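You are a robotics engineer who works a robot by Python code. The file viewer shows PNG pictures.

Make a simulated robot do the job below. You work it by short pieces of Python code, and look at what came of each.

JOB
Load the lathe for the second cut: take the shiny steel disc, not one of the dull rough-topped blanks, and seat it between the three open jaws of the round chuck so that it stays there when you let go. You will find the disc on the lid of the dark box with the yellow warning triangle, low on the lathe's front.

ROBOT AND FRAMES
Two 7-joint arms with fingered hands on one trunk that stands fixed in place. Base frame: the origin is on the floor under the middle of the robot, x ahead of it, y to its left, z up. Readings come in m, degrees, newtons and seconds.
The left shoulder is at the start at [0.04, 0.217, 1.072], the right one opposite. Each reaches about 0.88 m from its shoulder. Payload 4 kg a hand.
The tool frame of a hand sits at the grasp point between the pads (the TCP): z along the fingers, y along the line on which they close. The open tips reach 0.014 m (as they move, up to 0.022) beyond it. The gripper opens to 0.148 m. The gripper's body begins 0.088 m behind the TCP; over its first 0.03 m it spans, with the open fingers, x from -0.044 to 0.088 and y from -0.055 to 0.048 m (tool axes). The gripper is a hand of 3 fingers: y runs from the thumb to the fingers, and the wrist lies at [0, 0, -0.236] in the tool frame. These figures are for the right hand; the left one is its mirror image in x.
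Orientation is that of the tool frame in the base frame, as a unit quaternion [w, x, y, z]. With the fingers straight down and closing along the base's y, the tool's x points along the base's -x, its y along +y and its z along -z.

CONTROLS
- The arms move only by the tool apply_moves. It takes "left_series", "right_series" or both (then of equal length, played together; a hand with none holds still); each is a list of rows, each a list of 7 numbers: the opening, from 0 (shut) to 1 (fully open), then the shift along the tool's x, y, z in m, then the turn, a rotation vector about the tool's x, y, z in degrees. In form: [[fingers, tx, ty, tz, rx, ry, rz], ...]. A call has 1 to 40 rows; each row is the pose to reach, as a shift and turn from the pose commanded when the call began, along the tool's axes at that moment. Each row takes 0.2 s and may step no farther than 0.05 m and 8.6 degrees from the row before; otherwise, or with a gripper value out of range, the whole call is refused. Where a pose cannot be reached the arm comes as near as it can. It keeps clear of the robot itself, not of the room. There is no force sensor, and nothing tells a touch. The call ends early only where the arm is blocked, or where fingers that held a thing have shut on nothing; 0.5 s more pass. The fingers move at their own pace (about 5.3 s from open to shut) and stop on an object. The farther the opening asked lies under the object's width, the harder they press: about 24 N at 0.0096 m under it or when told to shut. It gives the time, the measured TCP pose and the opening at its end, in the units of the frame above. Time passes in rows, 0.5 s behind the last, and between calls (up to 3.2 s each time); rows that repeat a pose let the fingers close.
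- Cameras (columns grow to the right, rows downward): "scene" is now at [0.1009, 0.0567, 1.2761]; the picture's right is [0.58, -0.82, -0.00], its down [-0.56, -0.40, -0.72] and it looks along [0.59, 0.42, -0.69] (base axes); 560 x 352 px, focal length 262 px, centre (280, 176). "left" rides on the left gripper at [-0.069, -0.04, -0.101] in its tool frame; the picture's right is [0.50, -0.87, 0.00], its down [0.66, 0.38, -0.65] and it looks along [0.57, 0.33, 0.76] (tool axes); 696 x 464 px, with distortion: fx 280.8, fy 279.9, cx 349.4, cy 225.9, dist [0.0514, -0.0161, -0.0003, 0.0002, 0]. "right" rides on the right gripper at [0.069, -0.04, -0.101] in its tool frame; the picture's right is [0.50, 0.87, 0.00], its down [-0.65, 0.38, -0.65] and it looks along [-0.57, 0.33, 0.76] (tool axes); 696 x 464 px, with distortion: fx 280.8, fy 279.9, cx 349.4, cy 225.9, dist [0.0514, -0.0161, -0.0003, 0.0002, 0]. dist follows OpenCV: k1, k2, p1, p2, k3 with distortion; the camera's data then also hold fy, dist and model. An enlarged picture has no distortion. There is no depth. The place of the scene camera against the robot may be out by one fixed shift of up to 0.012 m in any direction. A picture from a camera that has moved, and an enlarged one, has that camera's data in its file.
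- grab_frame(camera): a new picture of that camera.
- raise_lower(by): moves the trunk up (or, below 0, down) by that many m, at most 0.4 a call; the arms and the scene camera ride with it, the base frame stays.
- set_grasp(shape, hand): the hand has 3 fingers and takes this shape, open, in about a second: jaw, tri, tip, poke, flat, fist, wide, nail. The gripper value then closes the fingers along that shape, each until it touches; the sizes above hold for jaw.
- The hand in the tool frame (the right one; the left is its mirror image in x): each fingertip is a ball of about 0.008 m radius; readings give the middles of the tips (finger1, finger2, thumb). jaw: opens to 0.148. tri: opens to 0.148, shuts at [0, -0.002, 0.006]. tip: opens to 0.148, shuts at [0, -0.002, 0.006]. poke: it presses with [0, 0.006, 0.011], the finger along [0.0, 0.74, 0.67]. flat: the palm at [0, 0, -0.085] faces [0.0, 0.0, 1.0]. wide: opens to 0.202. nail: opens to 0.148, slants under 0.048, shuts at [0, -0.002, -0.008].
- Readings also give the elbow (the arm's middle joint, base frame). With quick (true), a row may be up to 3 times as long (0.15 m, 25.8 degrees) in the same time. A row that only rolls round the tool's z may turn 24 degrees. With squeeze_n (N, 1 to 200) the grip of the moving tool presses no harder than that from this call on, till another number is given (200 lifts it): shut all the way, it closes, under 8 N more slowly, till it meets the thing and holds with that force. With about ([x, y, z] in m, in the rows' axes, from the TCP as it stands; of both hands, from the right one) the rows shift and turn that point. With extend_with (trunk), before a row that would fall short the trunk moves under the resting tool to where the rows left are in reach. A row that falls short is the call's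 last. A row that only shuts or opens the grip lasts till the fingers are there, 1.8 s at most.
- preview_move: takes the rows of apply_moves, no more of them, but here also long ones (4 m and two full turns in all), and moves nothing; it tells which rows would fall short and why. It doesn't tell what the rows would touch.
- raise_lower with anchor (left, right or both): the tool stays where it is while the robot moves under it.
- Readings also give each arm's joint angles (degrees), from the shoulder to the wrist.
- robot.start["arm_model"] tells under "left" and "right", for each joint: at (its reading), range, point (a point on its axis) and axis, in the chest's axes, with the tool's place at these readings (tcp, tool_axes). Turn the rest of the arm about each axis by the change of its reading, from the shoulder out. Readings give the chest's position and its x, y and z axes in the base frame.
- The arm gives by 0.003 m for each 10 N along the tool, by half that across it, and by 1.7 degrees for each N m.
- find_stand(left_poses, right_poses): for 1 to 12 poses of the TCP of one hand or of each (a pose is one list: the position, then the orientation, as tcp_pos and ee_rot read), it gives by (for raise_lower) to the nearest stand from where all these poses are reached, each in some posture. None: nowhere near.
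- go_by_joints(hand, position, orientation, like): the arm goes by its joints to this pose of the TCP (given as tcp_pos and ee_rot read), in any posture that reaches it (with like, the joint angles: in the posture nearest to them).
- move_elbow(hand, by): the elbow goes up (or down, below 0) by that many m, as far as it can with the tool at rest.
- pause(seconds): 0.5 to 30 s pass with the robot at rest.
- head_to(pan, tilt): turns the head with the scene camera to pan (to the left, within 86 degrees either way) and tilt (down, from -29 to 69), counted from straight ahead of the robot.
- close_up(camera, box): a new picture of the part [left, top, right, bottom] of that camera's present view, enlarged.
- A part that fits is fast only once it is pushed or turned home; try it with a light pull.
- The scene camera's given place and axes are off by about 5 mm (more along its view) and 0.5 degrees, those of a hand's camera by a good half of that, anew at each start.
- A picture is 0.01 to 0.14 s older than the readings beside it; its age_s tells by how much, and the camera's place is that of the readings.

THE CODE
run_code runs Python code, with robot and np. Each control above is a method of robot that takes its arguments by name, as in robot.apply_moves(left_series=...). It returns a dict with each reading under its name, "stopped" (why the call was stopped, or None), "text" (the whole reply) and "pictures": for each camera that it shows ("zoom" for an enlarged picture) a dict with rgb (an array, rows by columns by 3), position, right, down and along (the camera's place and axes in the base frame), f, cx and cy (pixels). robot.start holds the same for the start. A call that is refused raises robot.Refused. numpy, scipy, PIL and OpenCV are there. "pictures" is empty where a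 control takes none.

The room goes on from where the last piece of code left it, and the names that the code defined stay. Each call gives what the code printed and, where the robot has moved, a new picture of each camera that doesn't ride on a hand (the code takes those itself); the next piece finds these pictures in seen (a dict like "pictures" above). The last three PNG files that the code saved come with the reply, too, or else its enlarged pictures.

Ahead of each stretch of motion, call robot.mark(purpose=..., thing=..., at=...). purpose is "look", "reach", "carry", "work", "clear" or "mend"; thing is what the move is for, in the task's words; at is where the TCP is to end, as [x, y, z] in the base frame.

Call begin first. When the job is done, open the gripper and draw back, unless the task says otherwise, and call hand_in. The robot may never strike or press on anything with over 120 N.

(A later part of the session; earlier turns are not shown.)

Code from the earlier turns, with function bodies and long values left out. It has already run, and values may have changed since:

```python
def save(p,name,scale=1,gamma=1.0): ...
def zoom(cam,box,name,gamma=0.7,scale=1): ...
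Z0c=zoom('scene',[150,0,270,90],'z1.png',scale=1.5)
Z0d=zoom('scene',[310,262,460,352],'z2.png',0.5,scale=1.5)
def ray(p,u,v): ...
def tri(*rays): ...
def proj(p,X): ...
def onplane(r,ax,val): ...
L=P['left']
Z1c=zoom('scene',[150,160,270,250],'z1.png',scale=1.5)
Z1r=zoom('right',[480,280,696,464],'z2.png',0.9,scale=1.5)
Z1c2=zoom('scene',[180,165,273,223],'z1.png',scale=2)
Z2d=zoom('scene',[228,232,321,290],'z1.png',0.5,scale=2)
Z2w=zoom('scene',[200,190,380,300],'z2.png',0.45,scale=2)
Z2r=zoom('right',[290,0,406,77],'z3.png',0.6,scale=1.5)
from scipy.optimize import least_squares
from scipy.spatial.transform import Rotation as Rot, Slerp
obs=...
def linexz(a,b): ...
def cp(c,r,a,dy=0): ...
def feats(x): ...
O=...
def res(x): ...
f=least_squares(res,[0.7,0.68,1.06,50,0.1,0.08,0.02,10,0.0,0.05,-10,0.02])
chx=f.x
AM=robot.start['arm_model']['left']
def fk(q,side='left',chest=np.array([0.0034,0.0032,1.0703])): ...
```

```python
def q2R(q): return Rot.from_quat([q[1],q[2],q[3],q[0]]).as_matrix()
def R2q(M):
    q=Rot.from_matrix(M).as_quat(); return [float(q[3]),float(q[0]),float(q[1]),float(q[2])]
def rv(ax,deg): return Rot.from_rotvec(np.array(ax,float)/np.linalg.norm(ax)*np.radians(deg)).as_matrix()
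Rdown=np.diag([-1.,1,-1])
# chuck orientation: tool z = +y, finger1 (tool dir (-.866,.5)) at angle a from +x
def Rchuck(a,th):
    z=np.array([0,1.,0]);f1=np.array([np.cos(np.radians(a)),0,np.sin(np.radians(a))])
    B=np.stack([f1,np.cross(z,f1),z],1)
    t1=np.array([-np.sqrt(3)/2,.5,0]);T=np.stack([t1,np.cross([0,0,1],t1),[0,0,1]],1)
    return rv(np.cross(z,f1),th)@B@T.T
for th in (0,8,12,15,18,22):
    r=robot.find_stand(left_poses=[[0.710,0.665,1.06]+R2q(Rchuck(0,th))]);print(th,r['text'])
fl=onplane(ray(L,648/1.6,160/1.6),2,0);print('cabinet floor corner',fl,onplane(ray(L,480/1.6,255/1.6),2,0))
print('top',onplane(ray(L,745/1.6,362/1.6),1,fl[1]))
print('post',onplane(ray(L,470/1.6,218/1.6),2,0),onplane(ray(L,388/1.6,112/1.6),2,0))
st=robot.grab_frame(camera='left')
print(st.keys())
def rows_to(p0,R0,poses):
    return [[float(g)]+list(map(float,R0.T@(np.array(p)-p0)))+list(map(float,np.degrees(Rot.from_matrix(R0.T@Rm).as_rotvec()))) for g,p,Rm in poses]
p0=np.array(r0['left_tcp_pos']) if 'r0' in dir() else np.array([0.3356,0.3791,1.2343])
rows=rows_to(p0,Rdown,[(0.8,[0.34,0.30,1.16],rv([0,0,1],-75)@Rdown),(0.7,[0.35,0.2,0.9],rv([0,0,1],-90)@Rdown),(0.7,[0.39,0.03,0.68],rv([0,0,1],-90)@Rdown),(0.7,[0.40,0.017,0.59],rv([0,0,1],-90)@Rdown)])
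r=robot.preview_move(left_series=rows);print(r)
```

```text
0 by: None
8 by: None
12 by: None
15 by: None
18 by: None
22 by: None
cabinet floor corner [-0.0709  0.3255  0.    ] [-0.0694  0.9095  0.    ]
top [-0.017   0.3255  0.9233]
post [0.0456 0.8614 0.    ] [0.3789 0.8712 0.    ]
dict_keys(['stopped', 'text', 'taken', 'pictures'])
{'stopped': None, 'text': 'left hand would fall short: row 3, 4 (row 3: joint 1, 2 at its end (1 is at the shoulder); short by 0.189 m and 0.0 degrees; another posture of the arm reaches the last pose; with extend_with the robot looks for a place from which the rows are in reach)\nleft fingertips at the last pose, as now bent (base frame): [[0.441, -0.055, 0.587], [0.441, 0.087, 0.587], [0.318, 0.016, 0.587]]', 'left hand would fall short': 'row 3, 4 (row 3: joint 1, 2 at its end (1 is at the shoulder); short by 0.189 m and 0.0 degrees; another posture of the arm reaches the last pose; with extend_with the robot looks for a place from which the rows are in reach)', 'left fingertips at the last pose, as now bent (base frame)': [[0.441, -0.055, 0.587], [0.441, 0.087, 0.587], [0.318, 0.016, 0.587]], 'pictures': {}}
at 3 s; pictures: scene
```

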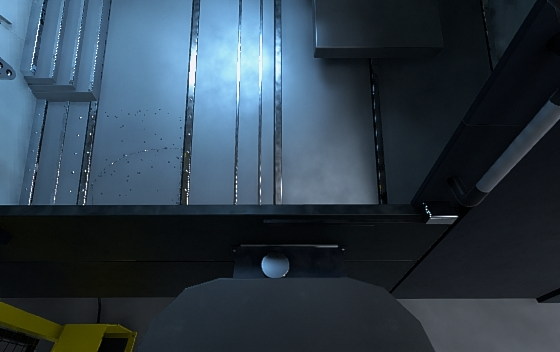

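```python
lo=np.array([a for a,b in AM['range']]);hi=np.array([b for a,b in AM['range']])
def ik(p,Rm,q0,chest=np.array([0.0034,0.0032,1.0703]),w=1e-4,side='left'):
    q0=np.clip(np.array(q0,float),lo+0.01,hi-0.01)
    def f(q):
        a,b,_=fk(q,side,chest)
        return np.r_[a-p,0.3*Rot.from_matrix(Rm.T@b).as_rotvec(),w*np.radians(q-q0)]
    r=least_squares(f,q0,bounds=(lo,hi));return r.x,np.linalg.norm(r.fun[:6])
for th in (0,10,15,18,22,26,30,35,45,60):
    r=robot.find_stand(left_poses=[[0.710,0.665,1.06]+R2q(Rchuck(0,th))])
    best=min((ik(np.array([0.71,0.665,1.06]),Rchuck(0,th),q0) for q0 in ([80,20,0,20,0,60,0],[80,20,0,20,90,-60,0],[80,20,60,20,-90,60,0])),key=lambda a:a[1])
    pv=robot.preview_move(left_series=rows_to(p0,Rdown,[(0.5,[0.6,0.5,1.06],Rchuck(0,th)),(0.5,[0.71,0.665,1.06],Rchuck(0,th))]))
    print(th,r['text'],best[0].round(0),round(best[1],4),pv['text'].split('\n')[0])
for y in (0.5,0.55,0.6,0.63):
  for x in (0.6,0.63,0.66,0.69):
    print(x,y,robot.find_stand(left_poses=[[x,y,1.06]+R2q(Rchuck(0,0))])['text'],np.hypot(x-0.04,y-0.236-0.2177).round(3))
```

```text
0 by: None [  85.   15.   36.   11.   37.   75. -146.] 0.046 left hand would fall short: row 1, 2 (row 1: joint 2, 5 at its end (1 is at the shoulder); short by 0.134 m and 37.0 degrees; no clear posture reaches the last pose from here; with extend_with the robot looks for a place from which the rows are in reach)
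10 by: None [  87.   15.   64.   11.   12.   63. -139.] 0.016 left hand would fall short: row 1, 2 (row 1: joint 2, 5 at its end (1 is at the shoulder); short by 0.104 m and 29.0 degrees; no clear posture reaches the last pose from here; it does with the tool turned by [8.0, -1.0, -29.0] degrees about the base axes; with extend_with the robot looks for a place from which the rows are in reach)
15 by: None [  88.   15.   81.   11.   -5.   57. -135.] 0.0016 left hand would fall short: row 1, 2 (row 1: joint 2, 5 at its end (1 is at the shoulder); short by 0.084 m and 24.0 degrees; another posture of the arm reaches the last pose; with extend_with the robot looks for a place from which the rows are in reach)
18 by: None [  86.    8.   77.   29.    7.   41. -136.] 0.0 left hand would fall short: row 1, 2 (row 1: joint 2, 5 at its end (1 is at the shoulder); short by 0.074 m and 22.0 degrees; another posture of the arm reaches the last pose; with extend_with the robot looks for a place from which the rows are in reach)
22 by: None [  90.    4.   93.   40.  -14.   28. -122.] 0.0 left hand would fall short: row 1, 2 (row 1: joint 2, 5 at its end (1 is at the shoulder); short by 0.065 m and 20.0 degrees; another posture of the arm reaches the last pose; with extend_with the robot looks for a place from which the rows are in reach)
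26 by: None [  92.    2.   98.   47.  -30.   18. -106.] 0.0 left hand would fall short: row 1, 2 (row 1: joint 2, 5 at its end (1 is at the shoulder); short by 0.056 m and 18.0 degrees; another posture of the arm reaches the last pose; with extend_with the robot looks for a place from which the rows are in reach)
30 by: 0.0 [ 68.  38. -31.  53. -11. -70.  55.] 0.0 left hand would fall short: row 1, 2 (row 1: joint 2, 5 at its end (1 is at the shoulder); short by 0.052 m and 16.0 degrees; another posture of the arm reaches the last pose; with extend_with the robot looks for a place from which the rows are in reach)
35 by: 0.0 [ 66.  12.  35.  58. -48. -36.   2.] 0.0 left hand would fall short: row 1, 2 (row 1: joint 2, 5 at its end (1 is at the shoulder); short by 0.049 m and 16.0 degrees; another posture of the arm reaches the last pose; with extend_with the robot looks for a place from which the rows are in reach)
45 by: 0.0 [ 57.  36.  -5.  65.  -8. -52.  24.] 0.0 left hand would fall short: row 1, 2 (row 1: joint 2, 5 at its end (1 is at the shoulder); short by 0.05 m and 17.0 degrees; another posture of the arm reaches the last pose; with extend_with the robot looks for a place from which the rows are in reach)
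60 by: 0.0 [ 53.  37.   8.  67.  19. -42. -11.] 0.0 left hand would fall short: row 1, 2 (row 1: joint 2, 5 at its end (1 is at the shoulder); short by 0.065 m and 23.0 degrees; another posture of the arm reaches the last pose; with extend_with the robot looks for a place from which the rows are in reach)
0.6 0.5 by: 0.0 0.562
0.63 0.5 by: 0.0 0.592
0.66 0.5 by: None 0.622
0.69 0.5 by: None 0.652
0.6 0.55 by: 0.0 0.568
0.63 0.55 by: 0.0 0.598
0.66 0.55 by: None 0.627
0.69 0.55 by: None 0.657
0.6 0.6 by: 0.0 0.579
0.63 0.6 by: 0.0 0.608
0.66 0.6 by: None 0.637
0.69 0.6 by: None 0.666
0.6 0.63 by: 0.0 0.587
0.63 0.63 by: None 0.616
0.66 0.63 by: None 0.645
0.69 0.63 by: None 0.673
at 3 s; pictures: scene
```

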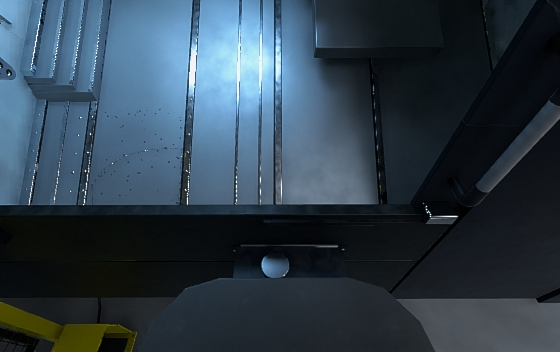

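```python
Zl=zoom('left',[200,90,560,400],'z1.png',0.9,scale=1.6)
for uv in [(745,362),(570,410),(540,415),(415,460),(558,410),(558,460),(590,425)]:
    print(uv,onplane(ray(L,uv[0]/1.6,uv[1]/1.6),0,-0.07))
```

```text
z1.png (460, 696, 3) {'position': array([0.4059, 0.3419, 1.3365]), 'right': array([-0.4999, -0.866 ,  0.0031]), 'down': array([-0.6544,  0.3801,  0.6537]), 'along': array([-0.5673,  0.3247, -0.7567]), 'f': 421.3, 'cx': 304.2, 'cy': 202.0, 'age_s': 0.128}
(745, 362) [-0.07    0.3235  0.8716]
(570, 410) [-0.07    0.5945  0.8344]
(540, 415) [-0.07    0.6524  0.8188]
(415, 460) [-0.07    0.9326  0.8056]
(558, 410) [-0.07    0.6171  0.8238]
(558, 460) [-0.07    0.6171  0.9252]
(590, 425) [-0.07    0.5607  0.8813]
at 3 s; pictures: z1.png
```

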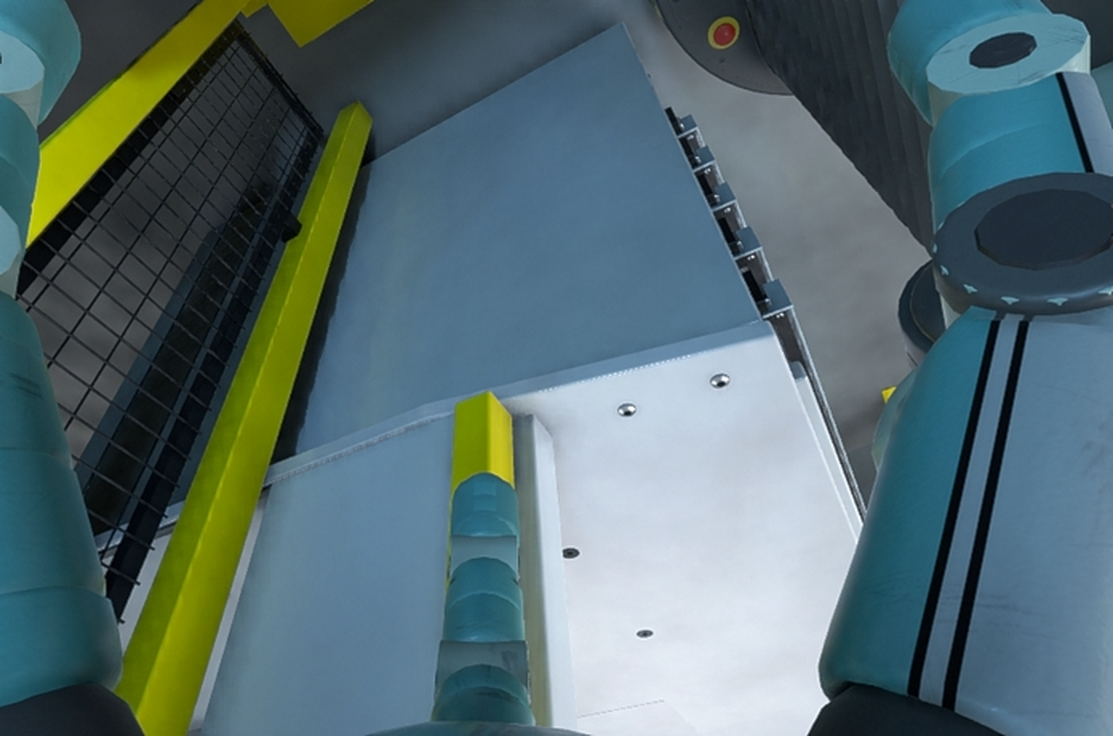

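```python
def Rpick(az,th):
    z=np.array([0,0,-1.]);f1=np.array([np.cos(np.radians(az)),np.sin(np.radians(az)),0])
    B=np.stack([f1,np.cross(z,f1),z],1)
    t1=np.array([-np.sqrt(3)/2,.5,0]);T=np.stack([t1,np.cross([0,0,1],t1),[0,0,1]],1)
    return rv(np.cross(z,f1),th)@B@T.T
print(Rpick(30,0))
Rg=Rpick(-60,16);pg=np.array([0.40,0.017,0.595])
for via in ([[0.34,0.36,1.12],[0.34,0.30,0.88]],[[0.35,0.38,1.10],[0.35,0.36,0.85]],[[0.36,0.40,1.10],[0.36,0.40,0.80]],[[0.35,0.33,1.12],[0.35,0.25,0.88]]):
    poses=[(0.9,via[0],Rpick(-30,0)),(0.8,via[1],Rpick(-60,8)),(0.7,pg-0.10*Rg[:,2],Rg),(0.7,pg,Rg),(0.7,[0.37,0.05,0.80],Rg),(0.7,[0.5,0.3,0.98],Rot.from_matrix([Rg,Rchuck(0,18)]).mean().as_matrix()),(0.7,[0.70,0.56,1.06],Rchuck(0,18)),(0.7,[0.71,0.665,1.06],Rchuck(0,18))]
    print(robot.preview_move(left_series=rows_to(p0,Rdown,poses))['text'].split('\n')[0])
for q0 in ([20,25,-40,90,0,-60,0],[20,25,40,90,-90,90,-60],[20,45,40,90,-90,90,-60],[20,25,40,90,90,-90,60],[0,70,20,90,-80,90,-60]):
    for pp in (pg,pg-0.1*Rg[:,2]):
        q,e=ik(pp,Rg,q0);print(q.round(0),round(e,4),fk(q)[2][3])
```

```text
[[-1.  0.  0.]
 [ 0.  1.  0.]
 [ 0.  0. -1.]]
left hand would fall short: row 3, 4, 5, 6, 7, 8 (row 3: joint 1, 2 at its end (1 is at the shoulder); short by 0.127 m and 4.0 degrees; another posture of the arm reaches the last pose; with extend_with the robot looks for a place from which the rows are in reach)
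left hand would fall short: row 3, 4, 5, 6, 7, 8 (row 3: joint 1, 2 at its end (1 is at the shoulder); short by 0.13 m and 3.0 degrees; another posture of the arm reaches the last pose; with extend_with the robot looks for a place from which the rows are in reach)
left hand would fall short: row 3, 4, 5, 6, 7, 8 (row 3: joint 1, 2 at its end (1 is at the shoulder); short by 0.141 m and 3.0 degrees; another posture of the arm reaches the last pose; with extend_with the robot looks for a place from which the rows are in reach)
left hand would fall short: row 3, 4, 5, 6, 7, 8 (row 3: joint 1, 2 at its end (1 is at the shoulder); short by 0.127 m and 4.0 degrees; another posture of the arm reaches the last pose; with extend_with the robot looks for a place from which the rows are in reach)
[   5.  -23.   -5.  107.   39. -132.   51.] 0.0 [0.1005 0.0742 0.7395]
[  51.   29.  -74.  123.   86. -108.  119.] 0.0 [0.3061 0.3681 0.8693]
[  45.   24.  -79.  107. -164.   92. -129.] 0.0 [0.2874 0.3407 0.8307]
[  52.   29.  -75.  123. -162.  107. -129.] 0.0 [0.3079 0.3689 0.8723]
[  45.   24.  -80.  107. -164.   92. -128.] 0.0 [0.2889 0.3411 0.8324]
[  53.   29.  -76.  123. -161.  106. -128.] 0.0 [0.3095 0.3696 0.875 ]
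[   9.   -7.  -20.  107.   56. -133.   72.] 0.0 [0.1232 0.1616 0.7188]
[  30.   18.  -46.  123.   95. -141.  120.] 0.0 [0.2369 0.3073 0.7756]
[  45.   24.  -80.  107. -164.   92. -129.] 0.0 [0.2881 0.3409 0.8314]
[  54.   29.  -78.  123. -160.  104. -126.] 0.0 [0.314  0.3714 0.8828]
at 3 s; pictures: scene
```

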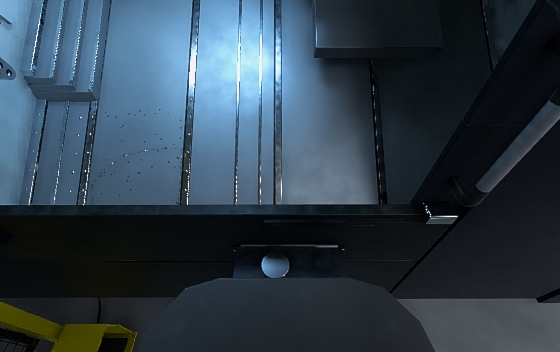

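```python
def ik_fix(p,Rm,q0,j,val,chest=np.array([0.0034,0.0032,1.0703]),wide=False):
    l=lo.copy();h=hi.copy()
    if wide: l[4:]=-400;h[4:]=400
    q0=np.clip(np.array(q0,float),l+0.01,h-0.01)
    def f(q):
        a,b,_=fk(q,'left',chest)
        return np.r_[a-p,0.3*Rot.from_matrix(Rm.T@b).as_rotvec(),0.1*np.radians(q[j]-val)]
    r=least_squares(f,q0,bounds=(l,h));return r.x,np.linalg.norm(r.fun)
for nm,pp,RR in (('grasp',pg,Rg),('pre',pg-0.12*Rg[:,2],Rg),('mid',np.array([0.35,0.22,0.86]),Rg)):
    print(nm)
    q=[45,24,-80,107,-164,92,-128]
    for q3 in (-60,-75,-90,-105,-120,-135):
        q,e=ik_fix(pp,RR,q,2,q3,wide=True);print(q.round(0),round(e,4),fk(q)[2][3])
print('chuck')
for q in ([86,8,77,29,7,41,-136],[68,38,-31,53,-11,-70,55]):
  for q3 in (30,0,-30,-60,-90):
    q,e=ik_fix(np.array([0.71,0.665,1.06]),Rchuck(0,18),q,2,q3,wide=True);print(q.round(0),round(e,4),fk(q)[2][3])
```

```text
grasp
[  31.   19.  -60.  107. -178.  107. -149.] 0.0 [0.2346 0.3148 0.7764]
[  42.   24.  -75.  107. -167.   95. -133.] 0.0 [0.276  0.3371 0.8177]
[  53.   25.  -90.  107. -158.   84. -119.] 0.0 [0.3135 0.3442 0.8628]
[  64.   24. -105.  107. -151.   72. -105.] 0.0 [0.347  0.3371 0.911 ]
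[  74.   19. -120.  107. -146.   59.  -90.] 0.0 [0.3758 0.3147 0.9618]
[  84.   12. -135.  107. -144.   45.  -72.] 0.0 [0.3973 0.2739 1.0136]
pre
[  43.   25.  -60.  125. -174.  126. -146.] 0.0 [0.2824 0.3512 0.8311]
[  55.   30.  -75.  125. -160.  109. -128.] 0.0 [0.3143 0.374  0.8854]
[  67.   31.  -90.  125. -150.   94. -114.] 0.0 [0.341  0.381  0.9413]
[  79.   30. -105.  125. -143.   79. -101.] 0.0 [0.3633 0.374  0.999 ]
[  91.   25. -120.  125. -139.   64.  -87.] 0.0 [0.3809 0.3511 1.0595]
[ 102.   18. -135.  125. -137.   48.  -70.] 0.0 [0.3915 0.3074 1.1217]
mid
[  69.   63.  -60.  141. -126.  108. -139.] 0.0 [0.2237 0.5299 1.0164]
[  81.   65.  -75.  141. -122.   98. -134.] 0.0 [0.2206 0.5357 1.0501]
[  93.   65.  -90.  141. -118.   90. -131.] 0.0 [0.2185 0.5374 1.0811]
[ 105.   65. -105.  141. -114.   82. -127.] 0.0 [0.2172 0.5357 1.1122]
[ 117.   63. -120.  141. -111.   73. -124.] 0.0 [0.2165 0.5298 1.146 ]
[ 129.   58. -135.  141. -107.   62. -120.] 0.0 [0.217  0.5172 1.1859]
chuck
[  77.   15.   30.   29.   63.   53. -154.] 0.0 [0.3868 0.3237 1.0197]
[  75.   21.   -0.   29.   89.   64. -156.] 0.0 [0.3774 0.3486 1.0148]
[  77.   27.  -30.   29.  113.   73. -154.] 0.0 [0.369  0.3715 1.0237]
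[  82.   32.  -60.   29.  135.   79. -149.] 0.0 [0.3637 0.3866 1.0423]
[  89.   33.  -90.   29.  157.   81. -142.] 0.0 [0.3622 0.3917 1.0652]
[ 77.  15.  30.  29. -89. -53.  55.] 0.0 [0.3868 0.3238 1.0198]
[ 76.  21.  -0.  29. -56. -64.  58.] 0.0 [0.3774 0.3486 1.0149]
[ 77.  27. -30.  29. -27. -73.  66.] 0.0 [0.3691 0.3714 1.0238]
[ 82.  32. -60.  29.  -1. -79.  75.] 0.0 [0.3638 0.3865 1.0423]
[ 89.  33. -90.  29.  23. -80.  84.] 0.0 [0.3623 0.3916 1.0651]
at 3 s; pictures: none, as the robot has not moved
```

```python
qs=np.array([-0.1,146.6,16.7,84.0,-80.5,130.9,-126.8])
def sweep(qa,qb,n=10):
    pa=fk(qa)[0];pb=fk(qb)[0];d=(pb-pa)/np.linalg.norm(pb-pa)
    for t in np.linspace(0,1,n+1):
        q=qa+(qb-qa)*t;p,Rm,pts=fk(q)
        print(round(t,2),'tcp',p.round(2),'z',Rm[:,2].round(2),'elb',pts[3].round(2),'wr',pts[5].round(2),'dev',np.linalg.norm(np.cross(p-pa,d)).round(2),'cam',(Rm@[.57,.33,.76]).round(2))
for pp,q0,q3 in ((np.array([0.36,0.09,0.78]),[51,29,-74,123,86,-108,119],-70),(np.array([0.36,0.09,0.78]),[67,31,-90,125,-150,94,-114],-80),(np.array([0.38,0.3,0.88]),[51,29,-74,123,86,-108,119],-50)):
    q,e=ik_fix(pp,Rg,q0,2,q3);print(q.round(0),e);sweep(qs,q)
```

```text
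[  61.   37.  -70.  137.  105. -115.  130.] 3.5021185749616e-09
0.0 tcp [0.33 0.38 1.24] z [ 0. -0. -1.] elb [0.07 0.41 1.38] wr [0.33 0.38 1.47] dev 0.0 cam [-0.57  0.33 -0.76]
0.1 tcp [0.36 0.4  1.2 ] z [ 0.22 -0.28 -0.93] elb [0.04 0.47 1.34] wr [0.31 0.47 1.42] dev 0.05 cam [-0.45 -0.08 -0.89]
0.2 tcp [0.4  0.39 1.18] z [ 0.44 -0.56 -0.7 ] elb [0.03 0.52 1.28] wr [0.3  0.53 1.34] dev 0.08 cam [-0.26 -0.6  -0.77]
0.3 tcp [0.45 0.39 1.17] z [ 0.64 -0.69 -0.35] elb [0.02 0.55 1.22] wr [0.3  0.56 1.26] dev 0.12 cam [-0.01 -0.96 -0.29]
0.4 tcp [0.5  0.41 1.16] z [ 0.78 -0.62 -0.04] elb [0.04 0.58 1.15] wr [0.31 0.55 1.17] dev 0.18 cam [ 0.26 -0.91  0.33]
0.5 tcp [0.55 0.41 1.12] z [ 0.89 -0.44  0.08] elb [0.06 0.58 1.08] wr [0.34 0.52 1.1 ] dev 0.23 cam [ 0.56 -0.47  0.69]
0.6 tcp [0.58 0.38 1.03] z [ 0.95 -0.32 -0.06] elb [0.1  0.58 1.03] wr [0.36 0.46 1.04] dev 0.27 cam [0.84 0.02 0.55]
0.7 tcp [0.58 0.3  0.93] z [ 0.88 -0.34 -0.33] elb [0.15 0.55 0.98] wr [0.37 0.38 1.01] dev 0.25 cam [0.98 0.24 0.05]
0.8 tcp [0.53 0.2  0.85] z [ 0.66 -0.42 -0.62] elb [0.21 0.52 0.95] wr [0.38 0.3  1.  ] dev 0.18 cam [ 0.86  0.23 -0.47]
0.9 tcp [0.44 0.12 0.8 ] z [ 0.35 -0.41 -0.84] elb [0.26 0.47 0.93] wr [0.36 0.22 1.  ] dev 0.09 cam [ 0.6   0.24 -0.77]
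1.0 tcp [0.36 0.09 0.78] z [ 0.14 -0.24 -0.96] elb [0.31 0.41 0.93] wr [0.33 0.15 1.01] dev 0.0 cam [ 0.44  0.38 -0.82]
[  69.   39.  -80.  137. -146.  104. -118.] 1.7237411949501406e-10
0.0 tcp [0.33 0.38 1.24] z [ 0. -0. -1.] elb [0.07 0.41 1.38] wr [0.33 0.38 1.47] dev 0.0 cam [-0.57  0.33 -0.76]
0.1 tcp [0.3  0.46 1.18] z [-0.01 -0.04 -1.  ] elb [0.04 0.47 1.34] wr [0.31 0.47 1.42] dev 0.1 cam [-0.6   0.25 -0.77]
0.2 tcp [0.28 0.51 1.11] z [-0.04 -0.09 -1.  ] elb [0.02 0.52 1.28] wr [0.29 0.53 1.34] dev 0.19 cam [-0.63  0.2  -0.76]
0.3 tcp [0.28 0.53 1.02] z [-0.07 -0.14 -0.99] elb [0.02 0.55 1.22] wr [0.29 0.56 1.25] dev 0.25 cam [-0.65  0.19 -0.75]
0.4 tcp [0.28 0.51 0.94] z [-0.11 -0.18 -0.98] elb [0.03 0.58 1.15] wr [0.31 0.56 1.17] dev 0.28 cam [-0.64  0.22 -0.75]
0.5 tcp [0.3  0.47 0.87] z [-0.14 -0.2  -0.97] elb [0.06 0.58 1.09] wr [0.33 0.52 1.1 ] dev 0.28 cam [-0.59  0.29 -0.76]
0.6 tcp [0.33 0.41 0.82] z [-0.14 -0.2  -0.97] elb [0.1  0.58 1.03] wr [0.36 0.46 1.04] dev 0.26 cam [-0.48  0.38 -0.79]
0.7 tcp [0.35 0.34 0.78] z [-0.1  -0.19 -0.98] elb [0.16 0.56 0.99] wr [0.37 0.38 1.01] dev 0.21 cam [-0.31  0.47 -0.83]
0.8 tcp [0.37 0.25 0.77] z [-0.04 -0.18 -0.98] elb [0.22 0.52 0.97] wr [0.38 0.3  1.  ] dev 0.14 cam [-0.08  0.51 -0.86]
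0.9 tcp [0.37 0.17 0.77] z [ 0.05 -0.2  -0.98] elb [0.27 0.48 0.96] wr [0.36 0.21 1.  ] dev 0.07 cam [ 0.18  0.48 -0.86]
1.0 tcp [0.36 0.09 0.78] z [ 0.14 -0.24 -0.96] elb [0.33 0.42 0.97] wr [0.33 0.15 1.01] dev 0.0 cam [ 0.44  0.38 -0.82]
[  63.   72.  -50.  129.  130. -110.   91.] 1.6517418545121411e-10
0.0 tcp [0.33 0.38 1.24] z [ 0. -0. -1.] elb [0.07 0.41 1.38] wr [0.33 0.38 1.47] dev 0.0 cam [-0.57  0.33 -0.76]
0.1 tcp [0.36 0.38 1.22] z [ 0.23 -0.28 -0.93] elb [0.04 0.45 1.35] wr [0.3  0.44 1.44] dev 0.02 cam [-0.42 -0.02 -0.91]
0.2 tcp [0.39 0.36 1.23] z [ 0.47 -0.55 -0.69] elb [0.02 0.49 1.32] wr [0.28 0.49 1.4 ] dev 0.06 cam [-0.21 -0.5  -0.85]
0.3 tcp [0.43 0.37 1.27] z [ 0.67 -0.67 -0.32] elb [0.   0.52 1.27] wr [0.27 0.52 1.35] dev 0.1 cam [ 0.02 -0.9  -0.46]
0.4 tcp [0.46 0.41 1.3 ] z [ 0.82 -0.58  0.04] elb [-0.    0.55  1.23] wr [0.27 0.54 1.29] dev 0.14 cam [ 0.24 -0.96  0.15]
0.5 tcp [0.5  0.47 1.29] z [ 0.92 -0.33  0.2 ] elb [0.01 0.57 1.18] wr [0.28 0.54 1.24] dev 0.19 cam [ 0.46 -0.62  0.64]
0.6 tcp [0.53 0.5  1.22] z [ 0.99 -0.1   0.09] elb [0.02 0.58 1.14] wr [0.29 0.53 1.2 ] dev 0.23 cam [ 0.7  -0.08  0.72]
0.7 tcp [0.54 0.49 1.11] z [ 0.97 -0.04 -0.22] elb [0.05 0.58 1.1 ] wr [0.31 0.5  1.16] dev 0.24 cam [0.88 0.33 0.37]
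0.8 tcp [0.52 0.43 1.  ] z [ 0.81 -0.14 -0.57] elb [0.09 0.58 1.07] wr [0.33 0.46 1.13] dev 0.18 cam [ 0.89  0.44 -0.17]
0.9 tcp [0.46 0.35 0.92] z [ 0.5  -0.25 -0.83] elb [0.13 0.57 1.04] wr [0.34 0.41 1.11] dev 0.09 cam [ 0.7   0.38 -0.61]
1.0 tcp [0.38 0.3  0.88] z [ 0.14 -0.24 -0.96] elb [0.17 0.56 1.03] wr [0.35 0.36 1.11] dev 0.0 cam [ 0.44  0.38 -0.82]
at 3 s; pictures: none, as the robot has not moved
```

```python
Rl0=q2R(robot.start['left_ee_rot']);pl0=np.array(robot.start['left_tcp_pos'])
CAM={k:Rl0.T@np.array(L[k]) for k in('right','down','along')};CAM['position']=Rl0.T@(np.array(L['position'])-pl0);print(CAM)
def camat(p,Rm):
    c={k:L[k] for k in('f','fy','cx','cy','dist')}
    for k in('right','down','along'):c[k]=Rm@CAM[k]
    c['position']=p+Rm@CAM['position'];return c
qpre,e=ik_fix(pg-0.13*Rg[:,2],Rg,[51,29,-74,123,86,-108,119],2,-70);print(qpre)
CH=np.array([0.71,0.68,1.06])
def cost(x):
    q=x[:7];t=x[7];p,Rm,pts=fk(q);uv=proj(camat(p,Rm),CH)[0]
    ex=min(fk(qs+(q-qs)*s)[2][3][0] for s in np.linspace(0.2,0.8,7))
    return np.r_[(q-(qs+(qpre-qs)*t))/np.array([15,15,15,15,25,25,35]),max(0,abs(uv[0]-350)-70)/10,max(0,abs(uv[1]-170)-70)/10,max(0,0.038-ex)/0.002,max(0,p[0]-0.52)/0.01,max(0,0.92-p[2])/0.01]
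for t in (0.6,0.7):
    f=least_squares(cost,np.r_[qs+(qpre-qs)*t,t]);ql=f.x[:7];p,Rm,pts=fk(ql)
    print(f.cost,f.x.round(1),(qs+(qpre-qs)*f.x[7]).round(0),proj(camat(p,Rm),CH),camat(p,Rm)['position'])
sweep(qs,ql,8);sweep(ql,qpre,6)
```

```text
{'right': array([ 0.5001, -0.8659,  0.    ]), 'down': array([ 0.6549,  0.3783, -0.6543]), 'along': array([0.5666, 0.3272, 0.7562]), 'position': array([-0.0696, -0.0377, -0.1015])}
[  51.8996   29.1497  -70.      126.3689   93.1128 -114.6766  123.4526]
1.3778065204871157 [ 16.5 102.2 -37.9  95.   11.6  -4.8   7.3   0.5] [ 26.  87. -27. 105.   7.   7.  -1.] [[420.3619 240.2584]] [0.3981 0.6653 0.9218]
0.28411562722753786 [ 19.5  93.  -30.5 109.    5.1  21.2   0.9   0.5] [ 25.  90. -25. 104.   2.  14.  -7.] [[279.9933 223.0717]] [0.4377 0.4652 0.9337]
0.0 tcp [0.33 0.38 1.24] z [ 0. -0. -1.] elb [0.07 0.41 1.38] wr [0.33 0.38 1.47] dev 0.0 cam [-0.57  0.33 -0.76]
0.12 tcp [0.35 0.4  1.2 ] z [ 0.09 -0.17 -0.98] elb [0.06 0.45 1.36] wr [0.33 0.44 1.43] dev 0.02 cam [-0.55  0.08 -0.84]
0.25 tcp [0.37 0.4  1.17] z [ 0.19 -0.35 -0.92] elb [0.05 0.48 1.32] wr [0.32 0.49 1.38] dev 0.03 cam [-0.5  -0.21 -0.85]
0.38 tcp [0.39 0.4  1.14] z [ 0.3  -0.52 -0.8 ] elb [0.04 0.51 1.29] wr [0.32 0.53 1.33] dev 0.03 cam [-0.4  -0.53 -0.76]
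0.5 tcp [0.41 0.4  1.12] z [ 0.41 -0.64 -0.64] elb [0.04 0.54 1.25] wr [0.32 0.55 1.27] dev 0.02 cam [-0.26 -0.8  -0.54]
0.62 tcp [0.44 0.4  1.1 ] z [ 0.52 -0.71 -0.46] elb [0.04 0.56 1.21] wr [0.32 0.57 1.21] dev 0.01 cam [-0.08 -0.97 -0.23]
0.75 tcp [0.47 0.4  1.07] z [ 0.63 -0.72 -0.3 ] elb [0.04 0.57 1.17] wr [0.32 0.57 1.14] dev 0.01 cam [ 0.13 -0.99  0.11]
0.88 tcp [0.5  0.4  1.04] z [ 0.73 -0.66 -0.18] elb [0.05 0.58 1.13] wr [0.33 0.55 1.08] dev 0.01 cam [ 0.37 -0.84  0.4 ]
1.0 tcp [0.52 0.39 1.  ] z [ 0.8  -0.58 -0.13] elb [0.06 0.58 1.08] wr [0.33 0.53 1.03] dev 0.0 cam [ 0.61 -0.58  0.55]
0.0 tcp [0.52 0.39 1.  ] z [ 0.8  -0.58 -0.13] elb [0.06 0.58 1.08] wr [0.33 0.53 1.03] dev 0.0 cam [ 0.61 -0.58  0.55]
0.17 tcp [0.56 0.38 0.94] z [ 0.89 -0.43 -0.16] elb [0.09 0.58 1.02] wr [0.35 0.48 0.97] dev 0.06 cam [ 0.87 -0.15  0.49]
0.33 tcp [0.57 0.33 0.86] z [ 0.88 -0.35 -0.33] elb [0.13 0.56 0.97] wr [0.37 0.42 0.94] dev 0.11 cam [0.98 0.15 0.15]
0.5 tcp [0.56 0.25 0.79] z [ 0.75 -0.37 -0.55] elb [0.17 0.53 0.92] wr [0.38 0.34 0.92] dev 0.13 cam [ 0.93  0.25 -0.29]
0.67 tcp [0.51 0.16 0.74] z [ 0.53 -0.41 -0.75] elb [0.22 0.48 0.89] wr [0.38 0.26 0.92] dev 0.11 cam [ 0.74  0.25 -0.63]
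0.83 tcp [0.44 0.09 0.72] z [ 0.29 -0.37 -0.88] elb [0.27 0.43 0.88] wr [0.37 0.18 0.93] dev 0.05 cam [ 0.53  0.28 -0.81]
1.0 tcp [0.38 0.05 0.72] z [ 0.14 -0.24 -0.96] elb [0.31 0.37 0.87] wr [0.35 0.1  0.95] dev 0.0 cam [ 0.44  0.38 -0.82]
at 3 s; pictures: none, as the robot has not moved
```

```python
def cost(x):
    q=x[:7];t=x[7];p,Rm,pts=fk(q);c=camat(p,Rm);d=CH-c['position'];d/=np.linalg.norm(d)
    want=np.array([0,-0.2,1.]);want/=np.linalg.norm(want)
    ang=np.degrees(np.arccos(np.clip(np.array([d@c['right'],d@c['down'],d@c['along']])@want,-1,1)))
    ex=min(fk(qs+(q-qs)*s)[2][3][0] for s in np.linspace(0.2,0.8,7))
    return np.r_[(q-(qs+(qpre-qs)*t))/np.array([15,15,15,15,25,25,35]),max(0,ang-20)/2,max(0,0.034-ex)/0.002,max(0,p[0]-0.55)/0.01,max(0,0.90-p[2])/0.01,max(0,q[5]+35)/2,max(0,q[1]-66)/2]
f=least_squares(cost,np.r_[qs+(qpre-qs)*0.7,0.7]);ql=f.x[:7];p,Rm,pts=fk(ql)
print(f.cost,f.x.round(1),(qs+(qpre-qs)*f.x[7]).round(0),proj(camat(p,Rm),CH),camat(p,Rm)['position'])
sweep(qs,ql,10)
print(proj(camat(p,Rm),np.array(list(feats(chx).values()))))
```

```text
2.250443623730527 [ 34.5  66.2 -41.4 124.5  31.  -97.3  69.4   0.8] [ 40.  56. -50. 117.  54. -59.  67.] [[362.4402 268.7258]] [0.4636 0.3829 0.862 ]
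0.0 tcp [0.33 0.38 1.24] z [ 0. -0. -1.] elb [0.07 0.41 1.38] wr [0.33 0.38 1.47] dev 0.0 cam [-0.57  0.33 -0.76]
0.1 tcp [0.37 0.41 1.2 ] z [ 0.21 -0.13 -0.97] elb [0.05 0.46 1.35] wr [0.32 0.44 1.43] dev 0.02 cam [-0.44  0.12 -0.9 ]
0.2 tcp [0.42 0.42 1.18] z [ 0.43 -0.29 -0.85] elb [0.04 0.49 1.31] wr [0.31 0.49 1.38] dev 0.04 cam [-0.25 -0.19 -0.95]
0.3 tcp [0.46 0.43 1.16] z [ 0.64 -0.42 -0.65] elb [0.03 0.53 1.27] wr [0.31 0.53 1.32] dev 0.07 cam [-0.02 -0.54 -0.85]
0.4 tcp [0.5  0.44 1.16] z [ 0.81 -0.45 -0.38] elb [0.03 0.55 1.22] wr [0.31 0.55 1.25] dev 0.1 cam [ 0.23 -0.81 -0.55]
0.5 tcp [0.53 0.46 1.16] z [ 0.92 -0.37 -0.13] elb [0.04 0.57 1.17] wr [0.32 0.55 1.19] dev 0.13 cam [ 0.45 -0.89 -0.11]
0.6 tcp [0.56 0.49 1.14] z [ 0.98 -0.19  0.04] elb [0.05 0.58 1.12] wr [0.33 0.53 1.13] dev 0.15 cam [ 0.62 -0.72  0.32]
0.7 tcp [0.57 0.52 1.09] z [1.   0.04 0.07] elb [0.07 0.58 1.07] wr [0.34 0.51 1.07] dev 0.14 cam [ 0.73 -0.36  0.59]
0.8 tcp [0.58 0.52 1.03] z [ 0.97  0.25 -0.01] elb [0.09 0.58 1.03] wr [0.35 0.46 1.03] dev 0.12 cam [0.77 0.06 0.64]
0.9 tcp [0.57 0.51 0.96] z [ 0.91  0.39 -0.16] elb [0.12 0.56 0.98] wr [0.36 0.41 1.  ] dev 0.06 cam [0.75 0.42 0.52]
1.0 tcp [0.55 0.47 0.9 ] z [ 0.82  0.47 -0.31] elb [0.15 0.54 0.95] wr [0.36 0.36 0.97] dev 0.0 cam [0.68 0.66 0.35]
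[[323.388  282.0379]
 [330.8533 279.4876]
 [406.9579 331.2887]
 [396.4243 316.0209]
 [374.6222 197.3231]
 [372.1963 212.7693]
 [356.2626 262.4802]
 [357.6344 275.8042]
 [366.3299 282.1069]
 [374.0359 274.45  ]
 [372.4304 260.283 ]
 [363.364  254.639 ]
 [354.0323 243.6184]
 [366.0984 301.1599]
 [397.5329 258.8728]]
at 3 s; pictures: none, as the robot has not moved
```

```python
ring=np.array([cp([0.71,0.67,1.06],0.06,a) for a in range(0,360,45)])
def cost(x):
    q=x[:7];t=x[7];p,Rm,pts=fk(q);c=camat(p,Rm);c.pop('dist');uv=proj(c,ring)
    ex=min(fk(qs+(q-qs)*s)[2][3][0] for s in np.linspace(0.2,0.8,7))
    out=max(0,200-uv[:,0].min())+max(0,uv[:,0].max()-490)+max(0,uv[:,1].max()-280)+max(0,20-uv[:,1].min())
    return np.r_[(q-(qs+(qpre-qs)*t))/np.array([15,15,15,15,30,30,40]),out/5,max(0,0.030-ex)/0.002,max(0,p[0]-0.50)/0.02,max(0,0.88-p[2])/0.01,max(0,p[1]-0.36)/0.02,max(0,q[5]+35)/2,max(0,q[1]-66)/2,max(0,q[3]-132)/2]
f=least_squares(cost,f.x);ql=f.x[:7];p,Rm,pts=fk(ql)
print(f.cost,f.x.round(1),(qs+(qpre-qs)*f.x[7]).round(0),proj(camat(p,Rm),CH),camat(p,Rm)['position'])
sweep(qs,ql,10)
print(proj(camat(p,Rm),ring).round(0).tolist())
print('turn left to do',np.degrees(Rot.from_matrix(Rm.T@Rg).magnitude()))
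```

```text
2.9613872732506175 [  46.3   48.4  -61.4  132.3   56.4 -156.5  112.5    1. ] [  50.   34.  -66.  125.   86. -104.  113.] [[355.8973 248.3504]] [0.4427 0.2615 0.8409]
0.0 tcp [0.33 0.38 1.24] z [ 0. -0. -1.] elb [0.07 0.41 1.38] wr [0.33 0.38 1.47] dev 0.0 cam [-0.57  0.33 -0.76]
0.1 tcp [0.38 0.42 1.2 ] z [ 0.27 -0.16 -0.95] elb [0.05 0.46 1.34] wr [0.32 0.46 1.42] dev 0.05 cam [-0.39  0.06 -0.92]
0.2 tcp [0.44 0.44 1.17] z [ 0.55 -0.34 -0.76] elb [0.03 0.51 1.29] wr [0.31 0.52 1.35] dev 0.09 cam [-0.13 -0.34 -0.94]
0.3 tcp [0.49 0.45 1.16] z [ 0.79 -0.42 -0.45] elb [0.03 0.54 1.24] wr [0.31 0.55 1.27] dev 0.13 cam [ 0.19 -0.72 -0.67]
0.4 tcp [0.53 0.48 1.16] z [ 0.93 -0.33 -0.14] elb [0.04 0.57 1.18] wr [0.31 0.56 1.19] dev 0.18 cam [ 0.49 -0.86 -0.16]
0.5 tcp [0.56 0.52 1.13] z [ 1.   -0.09  0.05] elb [0.05 0.58 1.12] wr [0.33 0.54 1.11] dev 0.21 cam [ 0.69 -0.65  0.34]
0.6 tcp [0.57 0.54 1.06] z [0.98 0.2  0.04] elb [0.08 0.58 1.06] wr [0.34 0.5  1.05] dev 0.22 cam [ 0.78 -0.18  0.6 ]
0.7 tcp [0.57 0.53 0.97] z [ 0.9   0.42 -0.11] elb [0.11 0.57 1.  ] wr [0.36 0.44 1.  ] dev 0.19 cam [0.77 0.3  0.57]
0.8 tcp [0.55 0.49 0.9 ] z [ 0.79  0.54 -0.28] elb [0.15 0.55 0.96] wr [0.36 0.37 0.97] dev 0.14 cam [0.68 0.61 0.41]
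0.9 tcp [0.53 0.43 0.87] z [ 0.71  0.6  -0.36] elb [0.19 0.52 0.92] wr [0.36 0.29 0.95] dev 0.07 cam [0.59 0.75 0.31]
1.0 tcp [0.51 0.36 0.88] z [ 0.73  0.61 -0.31] elb [0.24 0.47 0.9 ] wr [0.34 0.22 0.95] dev 0.0 cam [0.55 0.77 0.35]
[[332.0, 233.0], [331.0, 255.0], [342.0, 275.0], [360.0, 280.0], [376.0, 267.0], [378.0, 241.0], [364.0, 221.0], [345.0, 219.0]]
turn left to do 75.80026160768418
at 3 s; pictures: none, as the robot has not moved
```

```python
qa,e=ik_fix(np.array([0.375,0.05,0.80]),Rg,[67,31,-90,125,-150,94,-114],2,-90);print(qa.round(0),e)
for q0,q3 in (([60,20,-40,70,-20,-80,65],-45),([60,20,-40,70,-20,-80,65],-75),([60,20,0,70,90,70,-150],0)):
    qb,e=ik_fix(np.array([0.64,0.48,1.05]),Rchuck(-12,20),q0,2,q3);print(qb.round(0),e)
    sweep(qa,qb,8)
    Rs=[fk(qa+(qb-qa)*t)[1] for t in np.linspace(0,1,21)]
    print('total turn',sum(np.degrees(Rot.from_matrix(a.T@b).magnitude()) for a,b in zip(Rs,Rs[1:])),'direct',np.degrees(Rot.from_matrix(Rs[0].T@Rs[-1]).magnitude()))
for pp,az,th,q3 in (([0.35,0.36,0.86],0,0,-30),([0.35,0.30,0.85],-20,5,-40),([0.36,0.25,0.84],-40,8,-50)):
    q,e=ik_fix(np.array(pp),Rpick(az,th),[30,70,-30,120,-130,110,-130],2,q3);print(q.round(0),e);sweep(qs,q,8)
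```

```text
[  82.   32.  -90.  132. -137.   95. -108.] 4.37109965692622e-09
[  65.   32.  -45.   84.   21. -137.   74.] 7.015832454257886e-14
0.0 tcp [0.37 0.05 0.8 ] z [ 0.14 -0.24 -0.96] elb [0.36 0.38 1.02] wr [0.34 0.11 1.03] dev 0.0 cam [ 0.44  0.38 -0.82]
0.12 tcp [ 0.37 -0.04  0.85] z [-0.   -0.63 -0.78] elb [0.36 0.38 1.02] wr [0.37 0.11 1.04] dev 0.1 cam [ 0.12  0.02 -1.  ]
0.25 tcp [ 0.4  -0.11  0.96] z [-0.02 -0.93 -0.38] elb [0.36 0.38 1.01] wr [0.41 0.11 1.05] dev 0.22 cam [-0.2  -0.46 -0.87]
0.38 tcp [ 0.47 -0.11  1.09] z [ 0.14 -0.98  0.12] elb [0.36 0.39 1.  ] wr [0.44 0.12 1.06] dev 0.34 cam [-0.34 -0.87 -0.38]
0.5 tcp [ 0.57 -0.03  1.19] z [ 0.43 -0.74  0.52] elb [0.35 0.39 0.99] wr [0.47 0.14 1.07] dev 0.39 cam [-0.19 -0.94  0.29]
0.62 tcp [0.66 0.11 1.23] z [ 0.71 -0.25  0.66] elb [0.35 0.39 0.98] wr [0.49 0.16 1.07] dev 0.36 cam [ 0.12 -0.59  0.8 ]
0.75 tcp [0.71 0.26 1.19] z [0.81 0.3  0.51] elb [0.35 0.39 0.97] wr [0.52 0.19 1.07] dev 0.26 cam [0.34 0.01 0.95]
0.88 tcp [0.7  0.39 1.12] z [0.66 0.73 0.2 ] elb [0.35 0.39 0.96] wr [0.54 0.22 1.07] dev 0.12 cam [0.31 0.55 0.78]
1.0 tcp [0.64 0.48 1.05] z [ 0.33  0.94 -0.07] elb [0.34 0.39 0.96] wr [0.56 0.26 1.07] dev 0.0 cam [0.07 0.83 0.57]
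total turn 298.1409604539974 direct 97.38715890868372
[  81.   39.  -75.   84.   55. -151.  104.] 1.1822152419536872e-10
0.0 tcp [0.37 0.05 0.8 ] z [ 0.14 -0.24 -0.96] elb [0.36 0.38 1.02] wr [0.34 0.11 1.03] dev 0.0 cam [ 0.44  0.38 -0.82]
0.12 tcp [ 0.36 -0.03  0.84] z [-0.05 -0.6  -0.8 ] elb [0.36 0.39 1.02] wr [0.37 0.11 1.03] dev 0.08 cam [ 0.02  0.06 -1.  ]
0.25 tcp [ 0.39 -0.09  0.93] z [-0.07 -0.9  -0.42] elb [0.36 0.39 1.03] wr [0.41 0.12 1.03] dev 0.19 cam [-0.38 -0.42 -0.83]
0.38 tcp [ 0.48 -0.1   1.05] z [ 0.17 -0.99  0.02] elb [0.35 0.4  1.03] wr [0.44 0.13 1.04] dev 0.3 cam [-0.45 -0.86 -0.27]
0.5 tcp [ 0.6  -0.03  1.13] z [ 0.57 -0.75  0.34] elb [0.35 0.4  1.03] wr [0.47 0.15 1.05] dev 0.35 cam [-0.11 -0.92  0.4 ]
0.62 tcp [0.7  0.11 1.15] z [ 0.88 -0.25  0.4 ] elb [0.35 0.41 1.03] wr [0.49 0.17 1.05] dev 0.32 cam [ 0.35 -0.49  0.8 ]
0.75 tcp [0.74 0.27 1.11] z [0.92 0.31 0.24] elb [0.35 0.41 1.03] wr [0.52 0.2  1.06] dev 0.22 cam [0.56 0.16 0.82]
0.88 tcp [0.7  0.4  1.07] z [0.68 0.73 0.03] elb [0.34 0.42 1.03] wr [0.54 0.23 1.06] dev 0.1 cam [0.39 0.65 0.66]
1.0 tcp [0.64 0.48 1.05] z [ 0.33  0.94 -0.07] elb [0.34 0.42 1.03] wr [0.56 0.26 1.07] dev 0.0 cam [0.07 0.83 0.57]
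total turn 314.4918755720405 direct 97.38715891247004
[  60.   -8.   24.   63.   56.   67. -172.] 0.08594664738452513
0.0 tcp [0.37 0.05 0.8 ] z [ 0.14 -0.24 -0.96] elb [0.36 0.38 1.02] wr [0.34 0.11 1.03] dev 0.0 cam [ 0.44  0.38 -0.82]
0.12 tcp [ 0.34 -0.02  0.86] z [-0.16 -0.43 -0.89] elb [0.37 0.36 1.01] wr [0.38 0.08 1.07] dev 0.09 cam [ 0.21  0.15 -0.97]
0.25 tcp [ 0.31 -0.07  0.98] z [-0.46 -0.63 -0.63] elb [0.38 0.33 1.  ] wr [0.42 0.08 1.12] dev 0.21 cam [-0.07 -0.17 -0.99]
0.38 tcp [ 0.29 -0.07  1.12] z [-0.69 -0.7  -0.19] elb [0.39 0.3  0.99] wr [0.45 0.1  1.16] dev 0.35 cam [-0.38 -0.5  -0.79]
0.5 tcp [ 0.31 -0.    1.27] z [-0.76 -0.55  0.33] elb [0.39 0.28 0.98] wr [0.49 0.13 1.19] dev 0.46 cam [-0.64 -0.69 -0.35]
0.62 tcp [0.38 0.13 1.36] z [-0.66 -0.16  0.74] elb [0.39 0.25 0.96] wr [0.53 0.17 1.19] dev 0.49 cam [-0.76 -0.62  0.22]
0.75 tcp [0.48 0.3  1.36] z [-0.38  0.36  0.85] elb [0.38 0.23 0.94] wr [0.57 0.21 1.15] dev 0.41 cam [-0.68 -0.26  0.69]
0.88 tcp [0.59 0.43 1.23] z [-0.04  0.8   0.6 ] elb [0.38 0.2  0.93] wr [0.6  0.24 1.09] dev 0.23 cam [-0.42  0.28  0.87]
1.0 tcp [0.68 0.48 1.03] z [0.26 0.96 0.08] elb [0.37 0.18 0.91] wr [0.62 0.25 1.01] dev 0.0 cam [-0.08  0.76  0.65]
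total turn 254.891989993875 direct 107.79915642474789
[  47.   66.  -30.  129. -156.  154. -132.] 5.264484671993757e-09
0.0 tcp [0.33 0.38 1.24] z [ 0. -0. -1.] elb [0.07 0.41 1.38] wr [0.33 0.38 1.47] dev 0.0 cam [-0.57  0.33 -0.76]
0.12 tcp [0.3  0.44 1.19] z [-0.04 -0.02 -1.  ] elb [0.04 0.46 1.34] wr [0.31 0.45 1.43] dev 0.08 cam [-0.62  0.27 -0.74]
0.25 tcp [0.27 0.49 1.14] z [-0.09 -0.05 -0.99] elb [0.03 0.51 1.29] wr [0.29 0.5  1.37] dev 0.13 cam [-0.66  0.24 -0.72]
0.38 tcp [0.26 0.51 1.07] z [-0.14 -0.08 -0.99] elb [0.02 0.55 1.23] wr [0.29 0.53 1.31] dev 0.16 cam [-0.69  0.23 -0.69]
0.5 tcp [0.26 0.51 1.01] z [-0.17 -0.09 -0.98] elb [0.03 0.57 1.17] wr [0.3  0.53 1.24] dev 0.17 cam [-0.7   0.26 -0.68]
0.62 tcp [0.27 0.49 0.95] z [-0.18 -0.08 -0.98] elb [0.05 0.58 1.11] wr [0.31 0.51 1.18] dev 0.15 cam [-0.67  0.33 -0.68]
0.75 tcp [0.29 0.46 0.91] z [-0.16 -0.05 -0.99] elb [0.08 0.58 1.06] wr [0.33 0.47 1.14] dev 0.11 cam [-0.6   0.41 -0.69]
0.88 tcp [0.32 0.42 0.88] z [-0.1  -0.02 -0.99] elb [0.13 0.57 1.01] wr [0.34 0.42 1.11] dev 0.06 cam [-0.49  0.5  -0.73]
1.0 tcp [0.35 0.36 0.86] z [-0. -0. -1.] elb [0.18 0.54 0.98] wr [0.35 0.36 1.1 ] dev 0.0 cam [-0.33  0.57 -0.76]
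[  53.   62.  -40.  137. -149.  141. -129.] 2.2200900242372116e-09
0.0 tcp [0.33 0.38 1.24] z [ 0. -0. -1.] elb [0.07 0.41 1.38] wr [0.33 0.38 1.47] dev 0.0 cam [-0.57  0.33 -0.76]
0.12 tcp [0.3  0.45 1.19] z [-0.04 -0.03 -1.  ] elb [0.04 0.47 1.34] wr [0.31 0.45 1.42] dev 0.08 cam [-0.62  0.27 -0.75]
0.25 tcp [0.27 0.49 1.12] z [-0.09 -0.07 -0.99] elb [0.02 0.51 1.29] wr [0.29 0.5  1.36] dev 0.15 cam [-0.65  0.24 -0.72]
0.38 tcp [0.26 0.5  1.05] z [-0.13 -0.1  -0.99] elb [0.02 0.55 1.22] wr [0.29 0.53 1.28] dev 0.18 cam [-0.67  0.26 -0.7 ]
0.5 tcp [0.26 0.5  0.98] z [-0.17 -0.1  -0.98] elb [0.03 0.57 1.16] wr [0.3  0.52 1.22] dev 0.19 cam [-0.65  0.31 -0.7 ]
0.62 tcp [0.27 0.47 0.93] z [-0.17 -0.09 -0.98] elb [0.06 0.58 1.1 ] wr [0.31 0.49 1.16] dev 0.17 cam [-0.59  0.4  -0.71]
0.75 tcp [0.3  0.42 0.88] z [-0.13 -0.06 -0.99] elb [0.1  0.58 1.05] wr [0.33 0.44 1.12] dev 0.13 cam [-0.47  0.49 -0.74]
0.88 tcp [0.32 0.37 0.86] z [-0.05 -0.04 -1.  ] elb [0.15 0.56 1.  ] wr [0.34 0.38 1.09] dev 0.07 cam [-0.29  0.58 -0.77]
1.0 tcp [0.35 0.3  0.85] z [ 0.08 -0.03 -1.  ] elb [0.2  0.53 0.98] wr [0.33 0.31 1.08] dev 0.0 cam [-0.05  0.63 -0.79]
[  59.   57.  -50.  138. -144.  131. -135.] 2.1172130942734026e-11
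0.0 tcp [0.33 0.38 1.24] z [ 0. -0. -1.] elb [0.07 0.41 1.38] wr [0.33 0.38 1.47] dev 0.0 cam [-0.57  0.33 -0.76]
0.12 tcp [0.3  0.45 1.18] z [-0.03 -0.04 -1.  ] elb [0.04 0.47 1.34] wr [0.3  0.46 1.42] dev 0.09 cam [-0.61  0.27 -0.75]
0.25 tcp [0.27 0.49 1.11] z [-0.07 -0.09 -0.99] elb [0.02 0.52 1.28] wr [0.29 0.51 1.35] dev 0.16 cam [-0.63  0.25 -0.74]
0.38 tcp [0.26 0.51 1.03] z [-0.12 -0.13 -0.99] elb [0.02 0.56 1.21] wr [0.29 0.54 1.27] dev 0.2 cam [-0.63  0.27 -0.73]
0.5 tcp [0.27 0.49 0.96] z [-0.15 -0.14 -0.98] elb [0.03 0.58 1.14] wr [0.3  0.52 1.19] dev 0.21 cam [-0.6   0.34 -0.74]
0.62 tcp [0.29 0.45 0.9 ] z [-0.15 -0.14 -0.98] elb [0.07 0.58 1.08] wr [0.32 0.48 1.13] dev 0.18 cam [-0.5   0.43 -0.76]
0.75 tcp [0.31 0.39 0.86] z [-0.11 -0.11 -0.99] elb [0.11 0.57 1.03] wr [0.34 0.42 1.1 ] dev 0.14 cam [-0.33  0.52 -0.79]
0.88 tcp [0.34 0.33 0.84] z [-0.02 -0.09 -1.  ] elb [0.17 0.55 0.99] wr [0.35 0.35 1.08] dev 0.07 cam [-0.09  0.58 -0.81]
1.0 tcp [0.36 0.25 0.84] z [ 0.11 -0.09 -0.99] elb [0.23 0.51 0.98] wr [0.33 0.27 1.07] dev 0.0 cam [ 0.2   0.58 -0.8 ]
at 3 s; pictures: none, as the robot has not moved
```

```python
qpre,e=ik_fix(np.array([0.37,0.07,0.78]),Rg,[51,29,-74,123,86,-108,119],2,-65)
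def cost(x):
    q=x[:7];t=x[7];p,Rm,pts=fk(q);c=camat(p,Rm);c.pop('dist');uv=proj(c,ring)
    ex=min(fk(qs+(q-qs)*s)[2][3][0] for s in np.linspace(0.2,0.8,7))
    out=np.r_[np.maximum(0,200-uv[:,0]),np.maximum(0,uv[:,0]-490),np.maximum(0,uv[:,1]-330),np.maximum(0,385-uv[:,0])]
    return np.r_[(q-(qs+(qpre-qs)*t))/np.array([15,15,15,15,30,25,40]),out/10,max(0,0.032-ex)/0.002,max(0,p[0]-0.57)/0.02,max(0,0.90-p[2])/0.01,max(0,p[1]-0.40)/0.02,max(0,q[5]+40)/2,max(0,q[1]-64)/2,max(0,q[3]-132)/2]
f=least_squares(cost,np.r_[34.5,64,-41.4,122,35,-70,60,0.75],x_scale=[10]*7+[0.1]);ql=f.x[:7];p,Rm,pts=fk(ql)
print(f.cost,f.x.round(2),(qs+(qpre-qs)*f.x[7]).round(0),proj(camat(p,Rm),CH),camat(p,Rm)['position'])
sweep(qs,ql,10)
print(proj(camat(p,Rm),ring).round(0).tolist())
print('turn left to do',np.degrees(Rot.from_matrix(Rm.T@Rg).magnitude()))
```

```text
1.2714764859983092 [ 37.43  64.16 -37.48 128.48  32.73 -83.47  58.82   0.74] [ 43.  61. -44. 121.  59. -58.  66.] [[457.3039 288.8842]] [0.469  0.3267 0.9057]
0.0 tcp [0.33 0.38 1.24] z [ 0. -0. -1.] elb [0.07 0.41 1.38] wr [0.33 0.38 1.47] dev 0.0 cam [-0.57  0.33 -0.76]
0.1 tcp [0.36 0.41 1.2 ] z [ 0.19 -0.15 -0.97] elb [0.05 0.46 1.35] wr [0.32 0.44 1.43] dev 0.03 cam [-0.45  0.12 -0.89]
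0.2 tcp [0.4  0.41 1.18] z [ 0.4  -0.32 -0.86] elb [0.04 0.49 1.31] wr [0.31 0.49 1.38] dev 0.04 cam [-0.28 -0.19 -0.95]
0.3 tcp [0.45 0.41 1.16] z [ 0.59 -0.47 -0.65] elb [0.03 0.53 1.27] wr [0.31 0.52 1.32] dev 0.05 cam [-0.08 -0.54 -0.84]
0.4 tcp [0.48 0.41 1.17] z [ 0.75 -0.54 -0.39] elb [0.03 0.55 1.22] wr [0.31 0.54 1.26] dev 0.08 cam [ 0.13 -0.83 -0.55]
0.5 tcp [0.52 0.42 1.17] z [ 0.86 -0.49 -0.13] elb [0.04 0.57 1.17] wr [0.31 0.54 1.2 ] dev 0.1 cam [ 0.32 -0.94 -0.12]
0.6 tcp [0.54 0.44 1.15] z [ 0.94 -0.35  0.06] elb [0.05 0.58 1.12] wr [0.32 0.52 1.14] dev 0.12 cam [ 0.49 -0.82  0.31]
0.7 tcp [0.57 0.45 1.12] z [ 0.98 -0.16  0.12] elb [0.07 0.58 1.07] wr [0.34 0.49 1.09] dev 0.13 cam [ 0.62 -0.5   0.61]
0.8 tcp [0.58 0.45 1.07] z [1.   0.02 0.05] elb [0.1  0.58 1.02] wr [0.35 0.45 1.05] dev 0.11 cam [ 0.73 -0.11  0.69]
0.9 tcp [0.58 0.43 1.  ] z [ 0.99  0.14 -0.1 ] elb [0.13 0.56 0.98] wr [0.35 0.4  1.03] dev 0.06 cam [0.79 0.24 0.57]
1.0 tcp [0.58 0.39 0.94] z [ 0.94  0.2  -0.27] elb [0.17 0.54 0.95] wr [0.35 0.34 1.01] dev 0.0 cam [0.81 0.47 0.36]
[[430.0, 263.0], [422.0, 289.0], [430.0, 317.0], [454.0, 332.0], [481.0, 320.0], [492.0, 286.0], [478.0, 255.0], [452.0, 248.0]]
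turn left to do 76.00293473580697
at 3 s; pictures: none, as the robot has not moved
```

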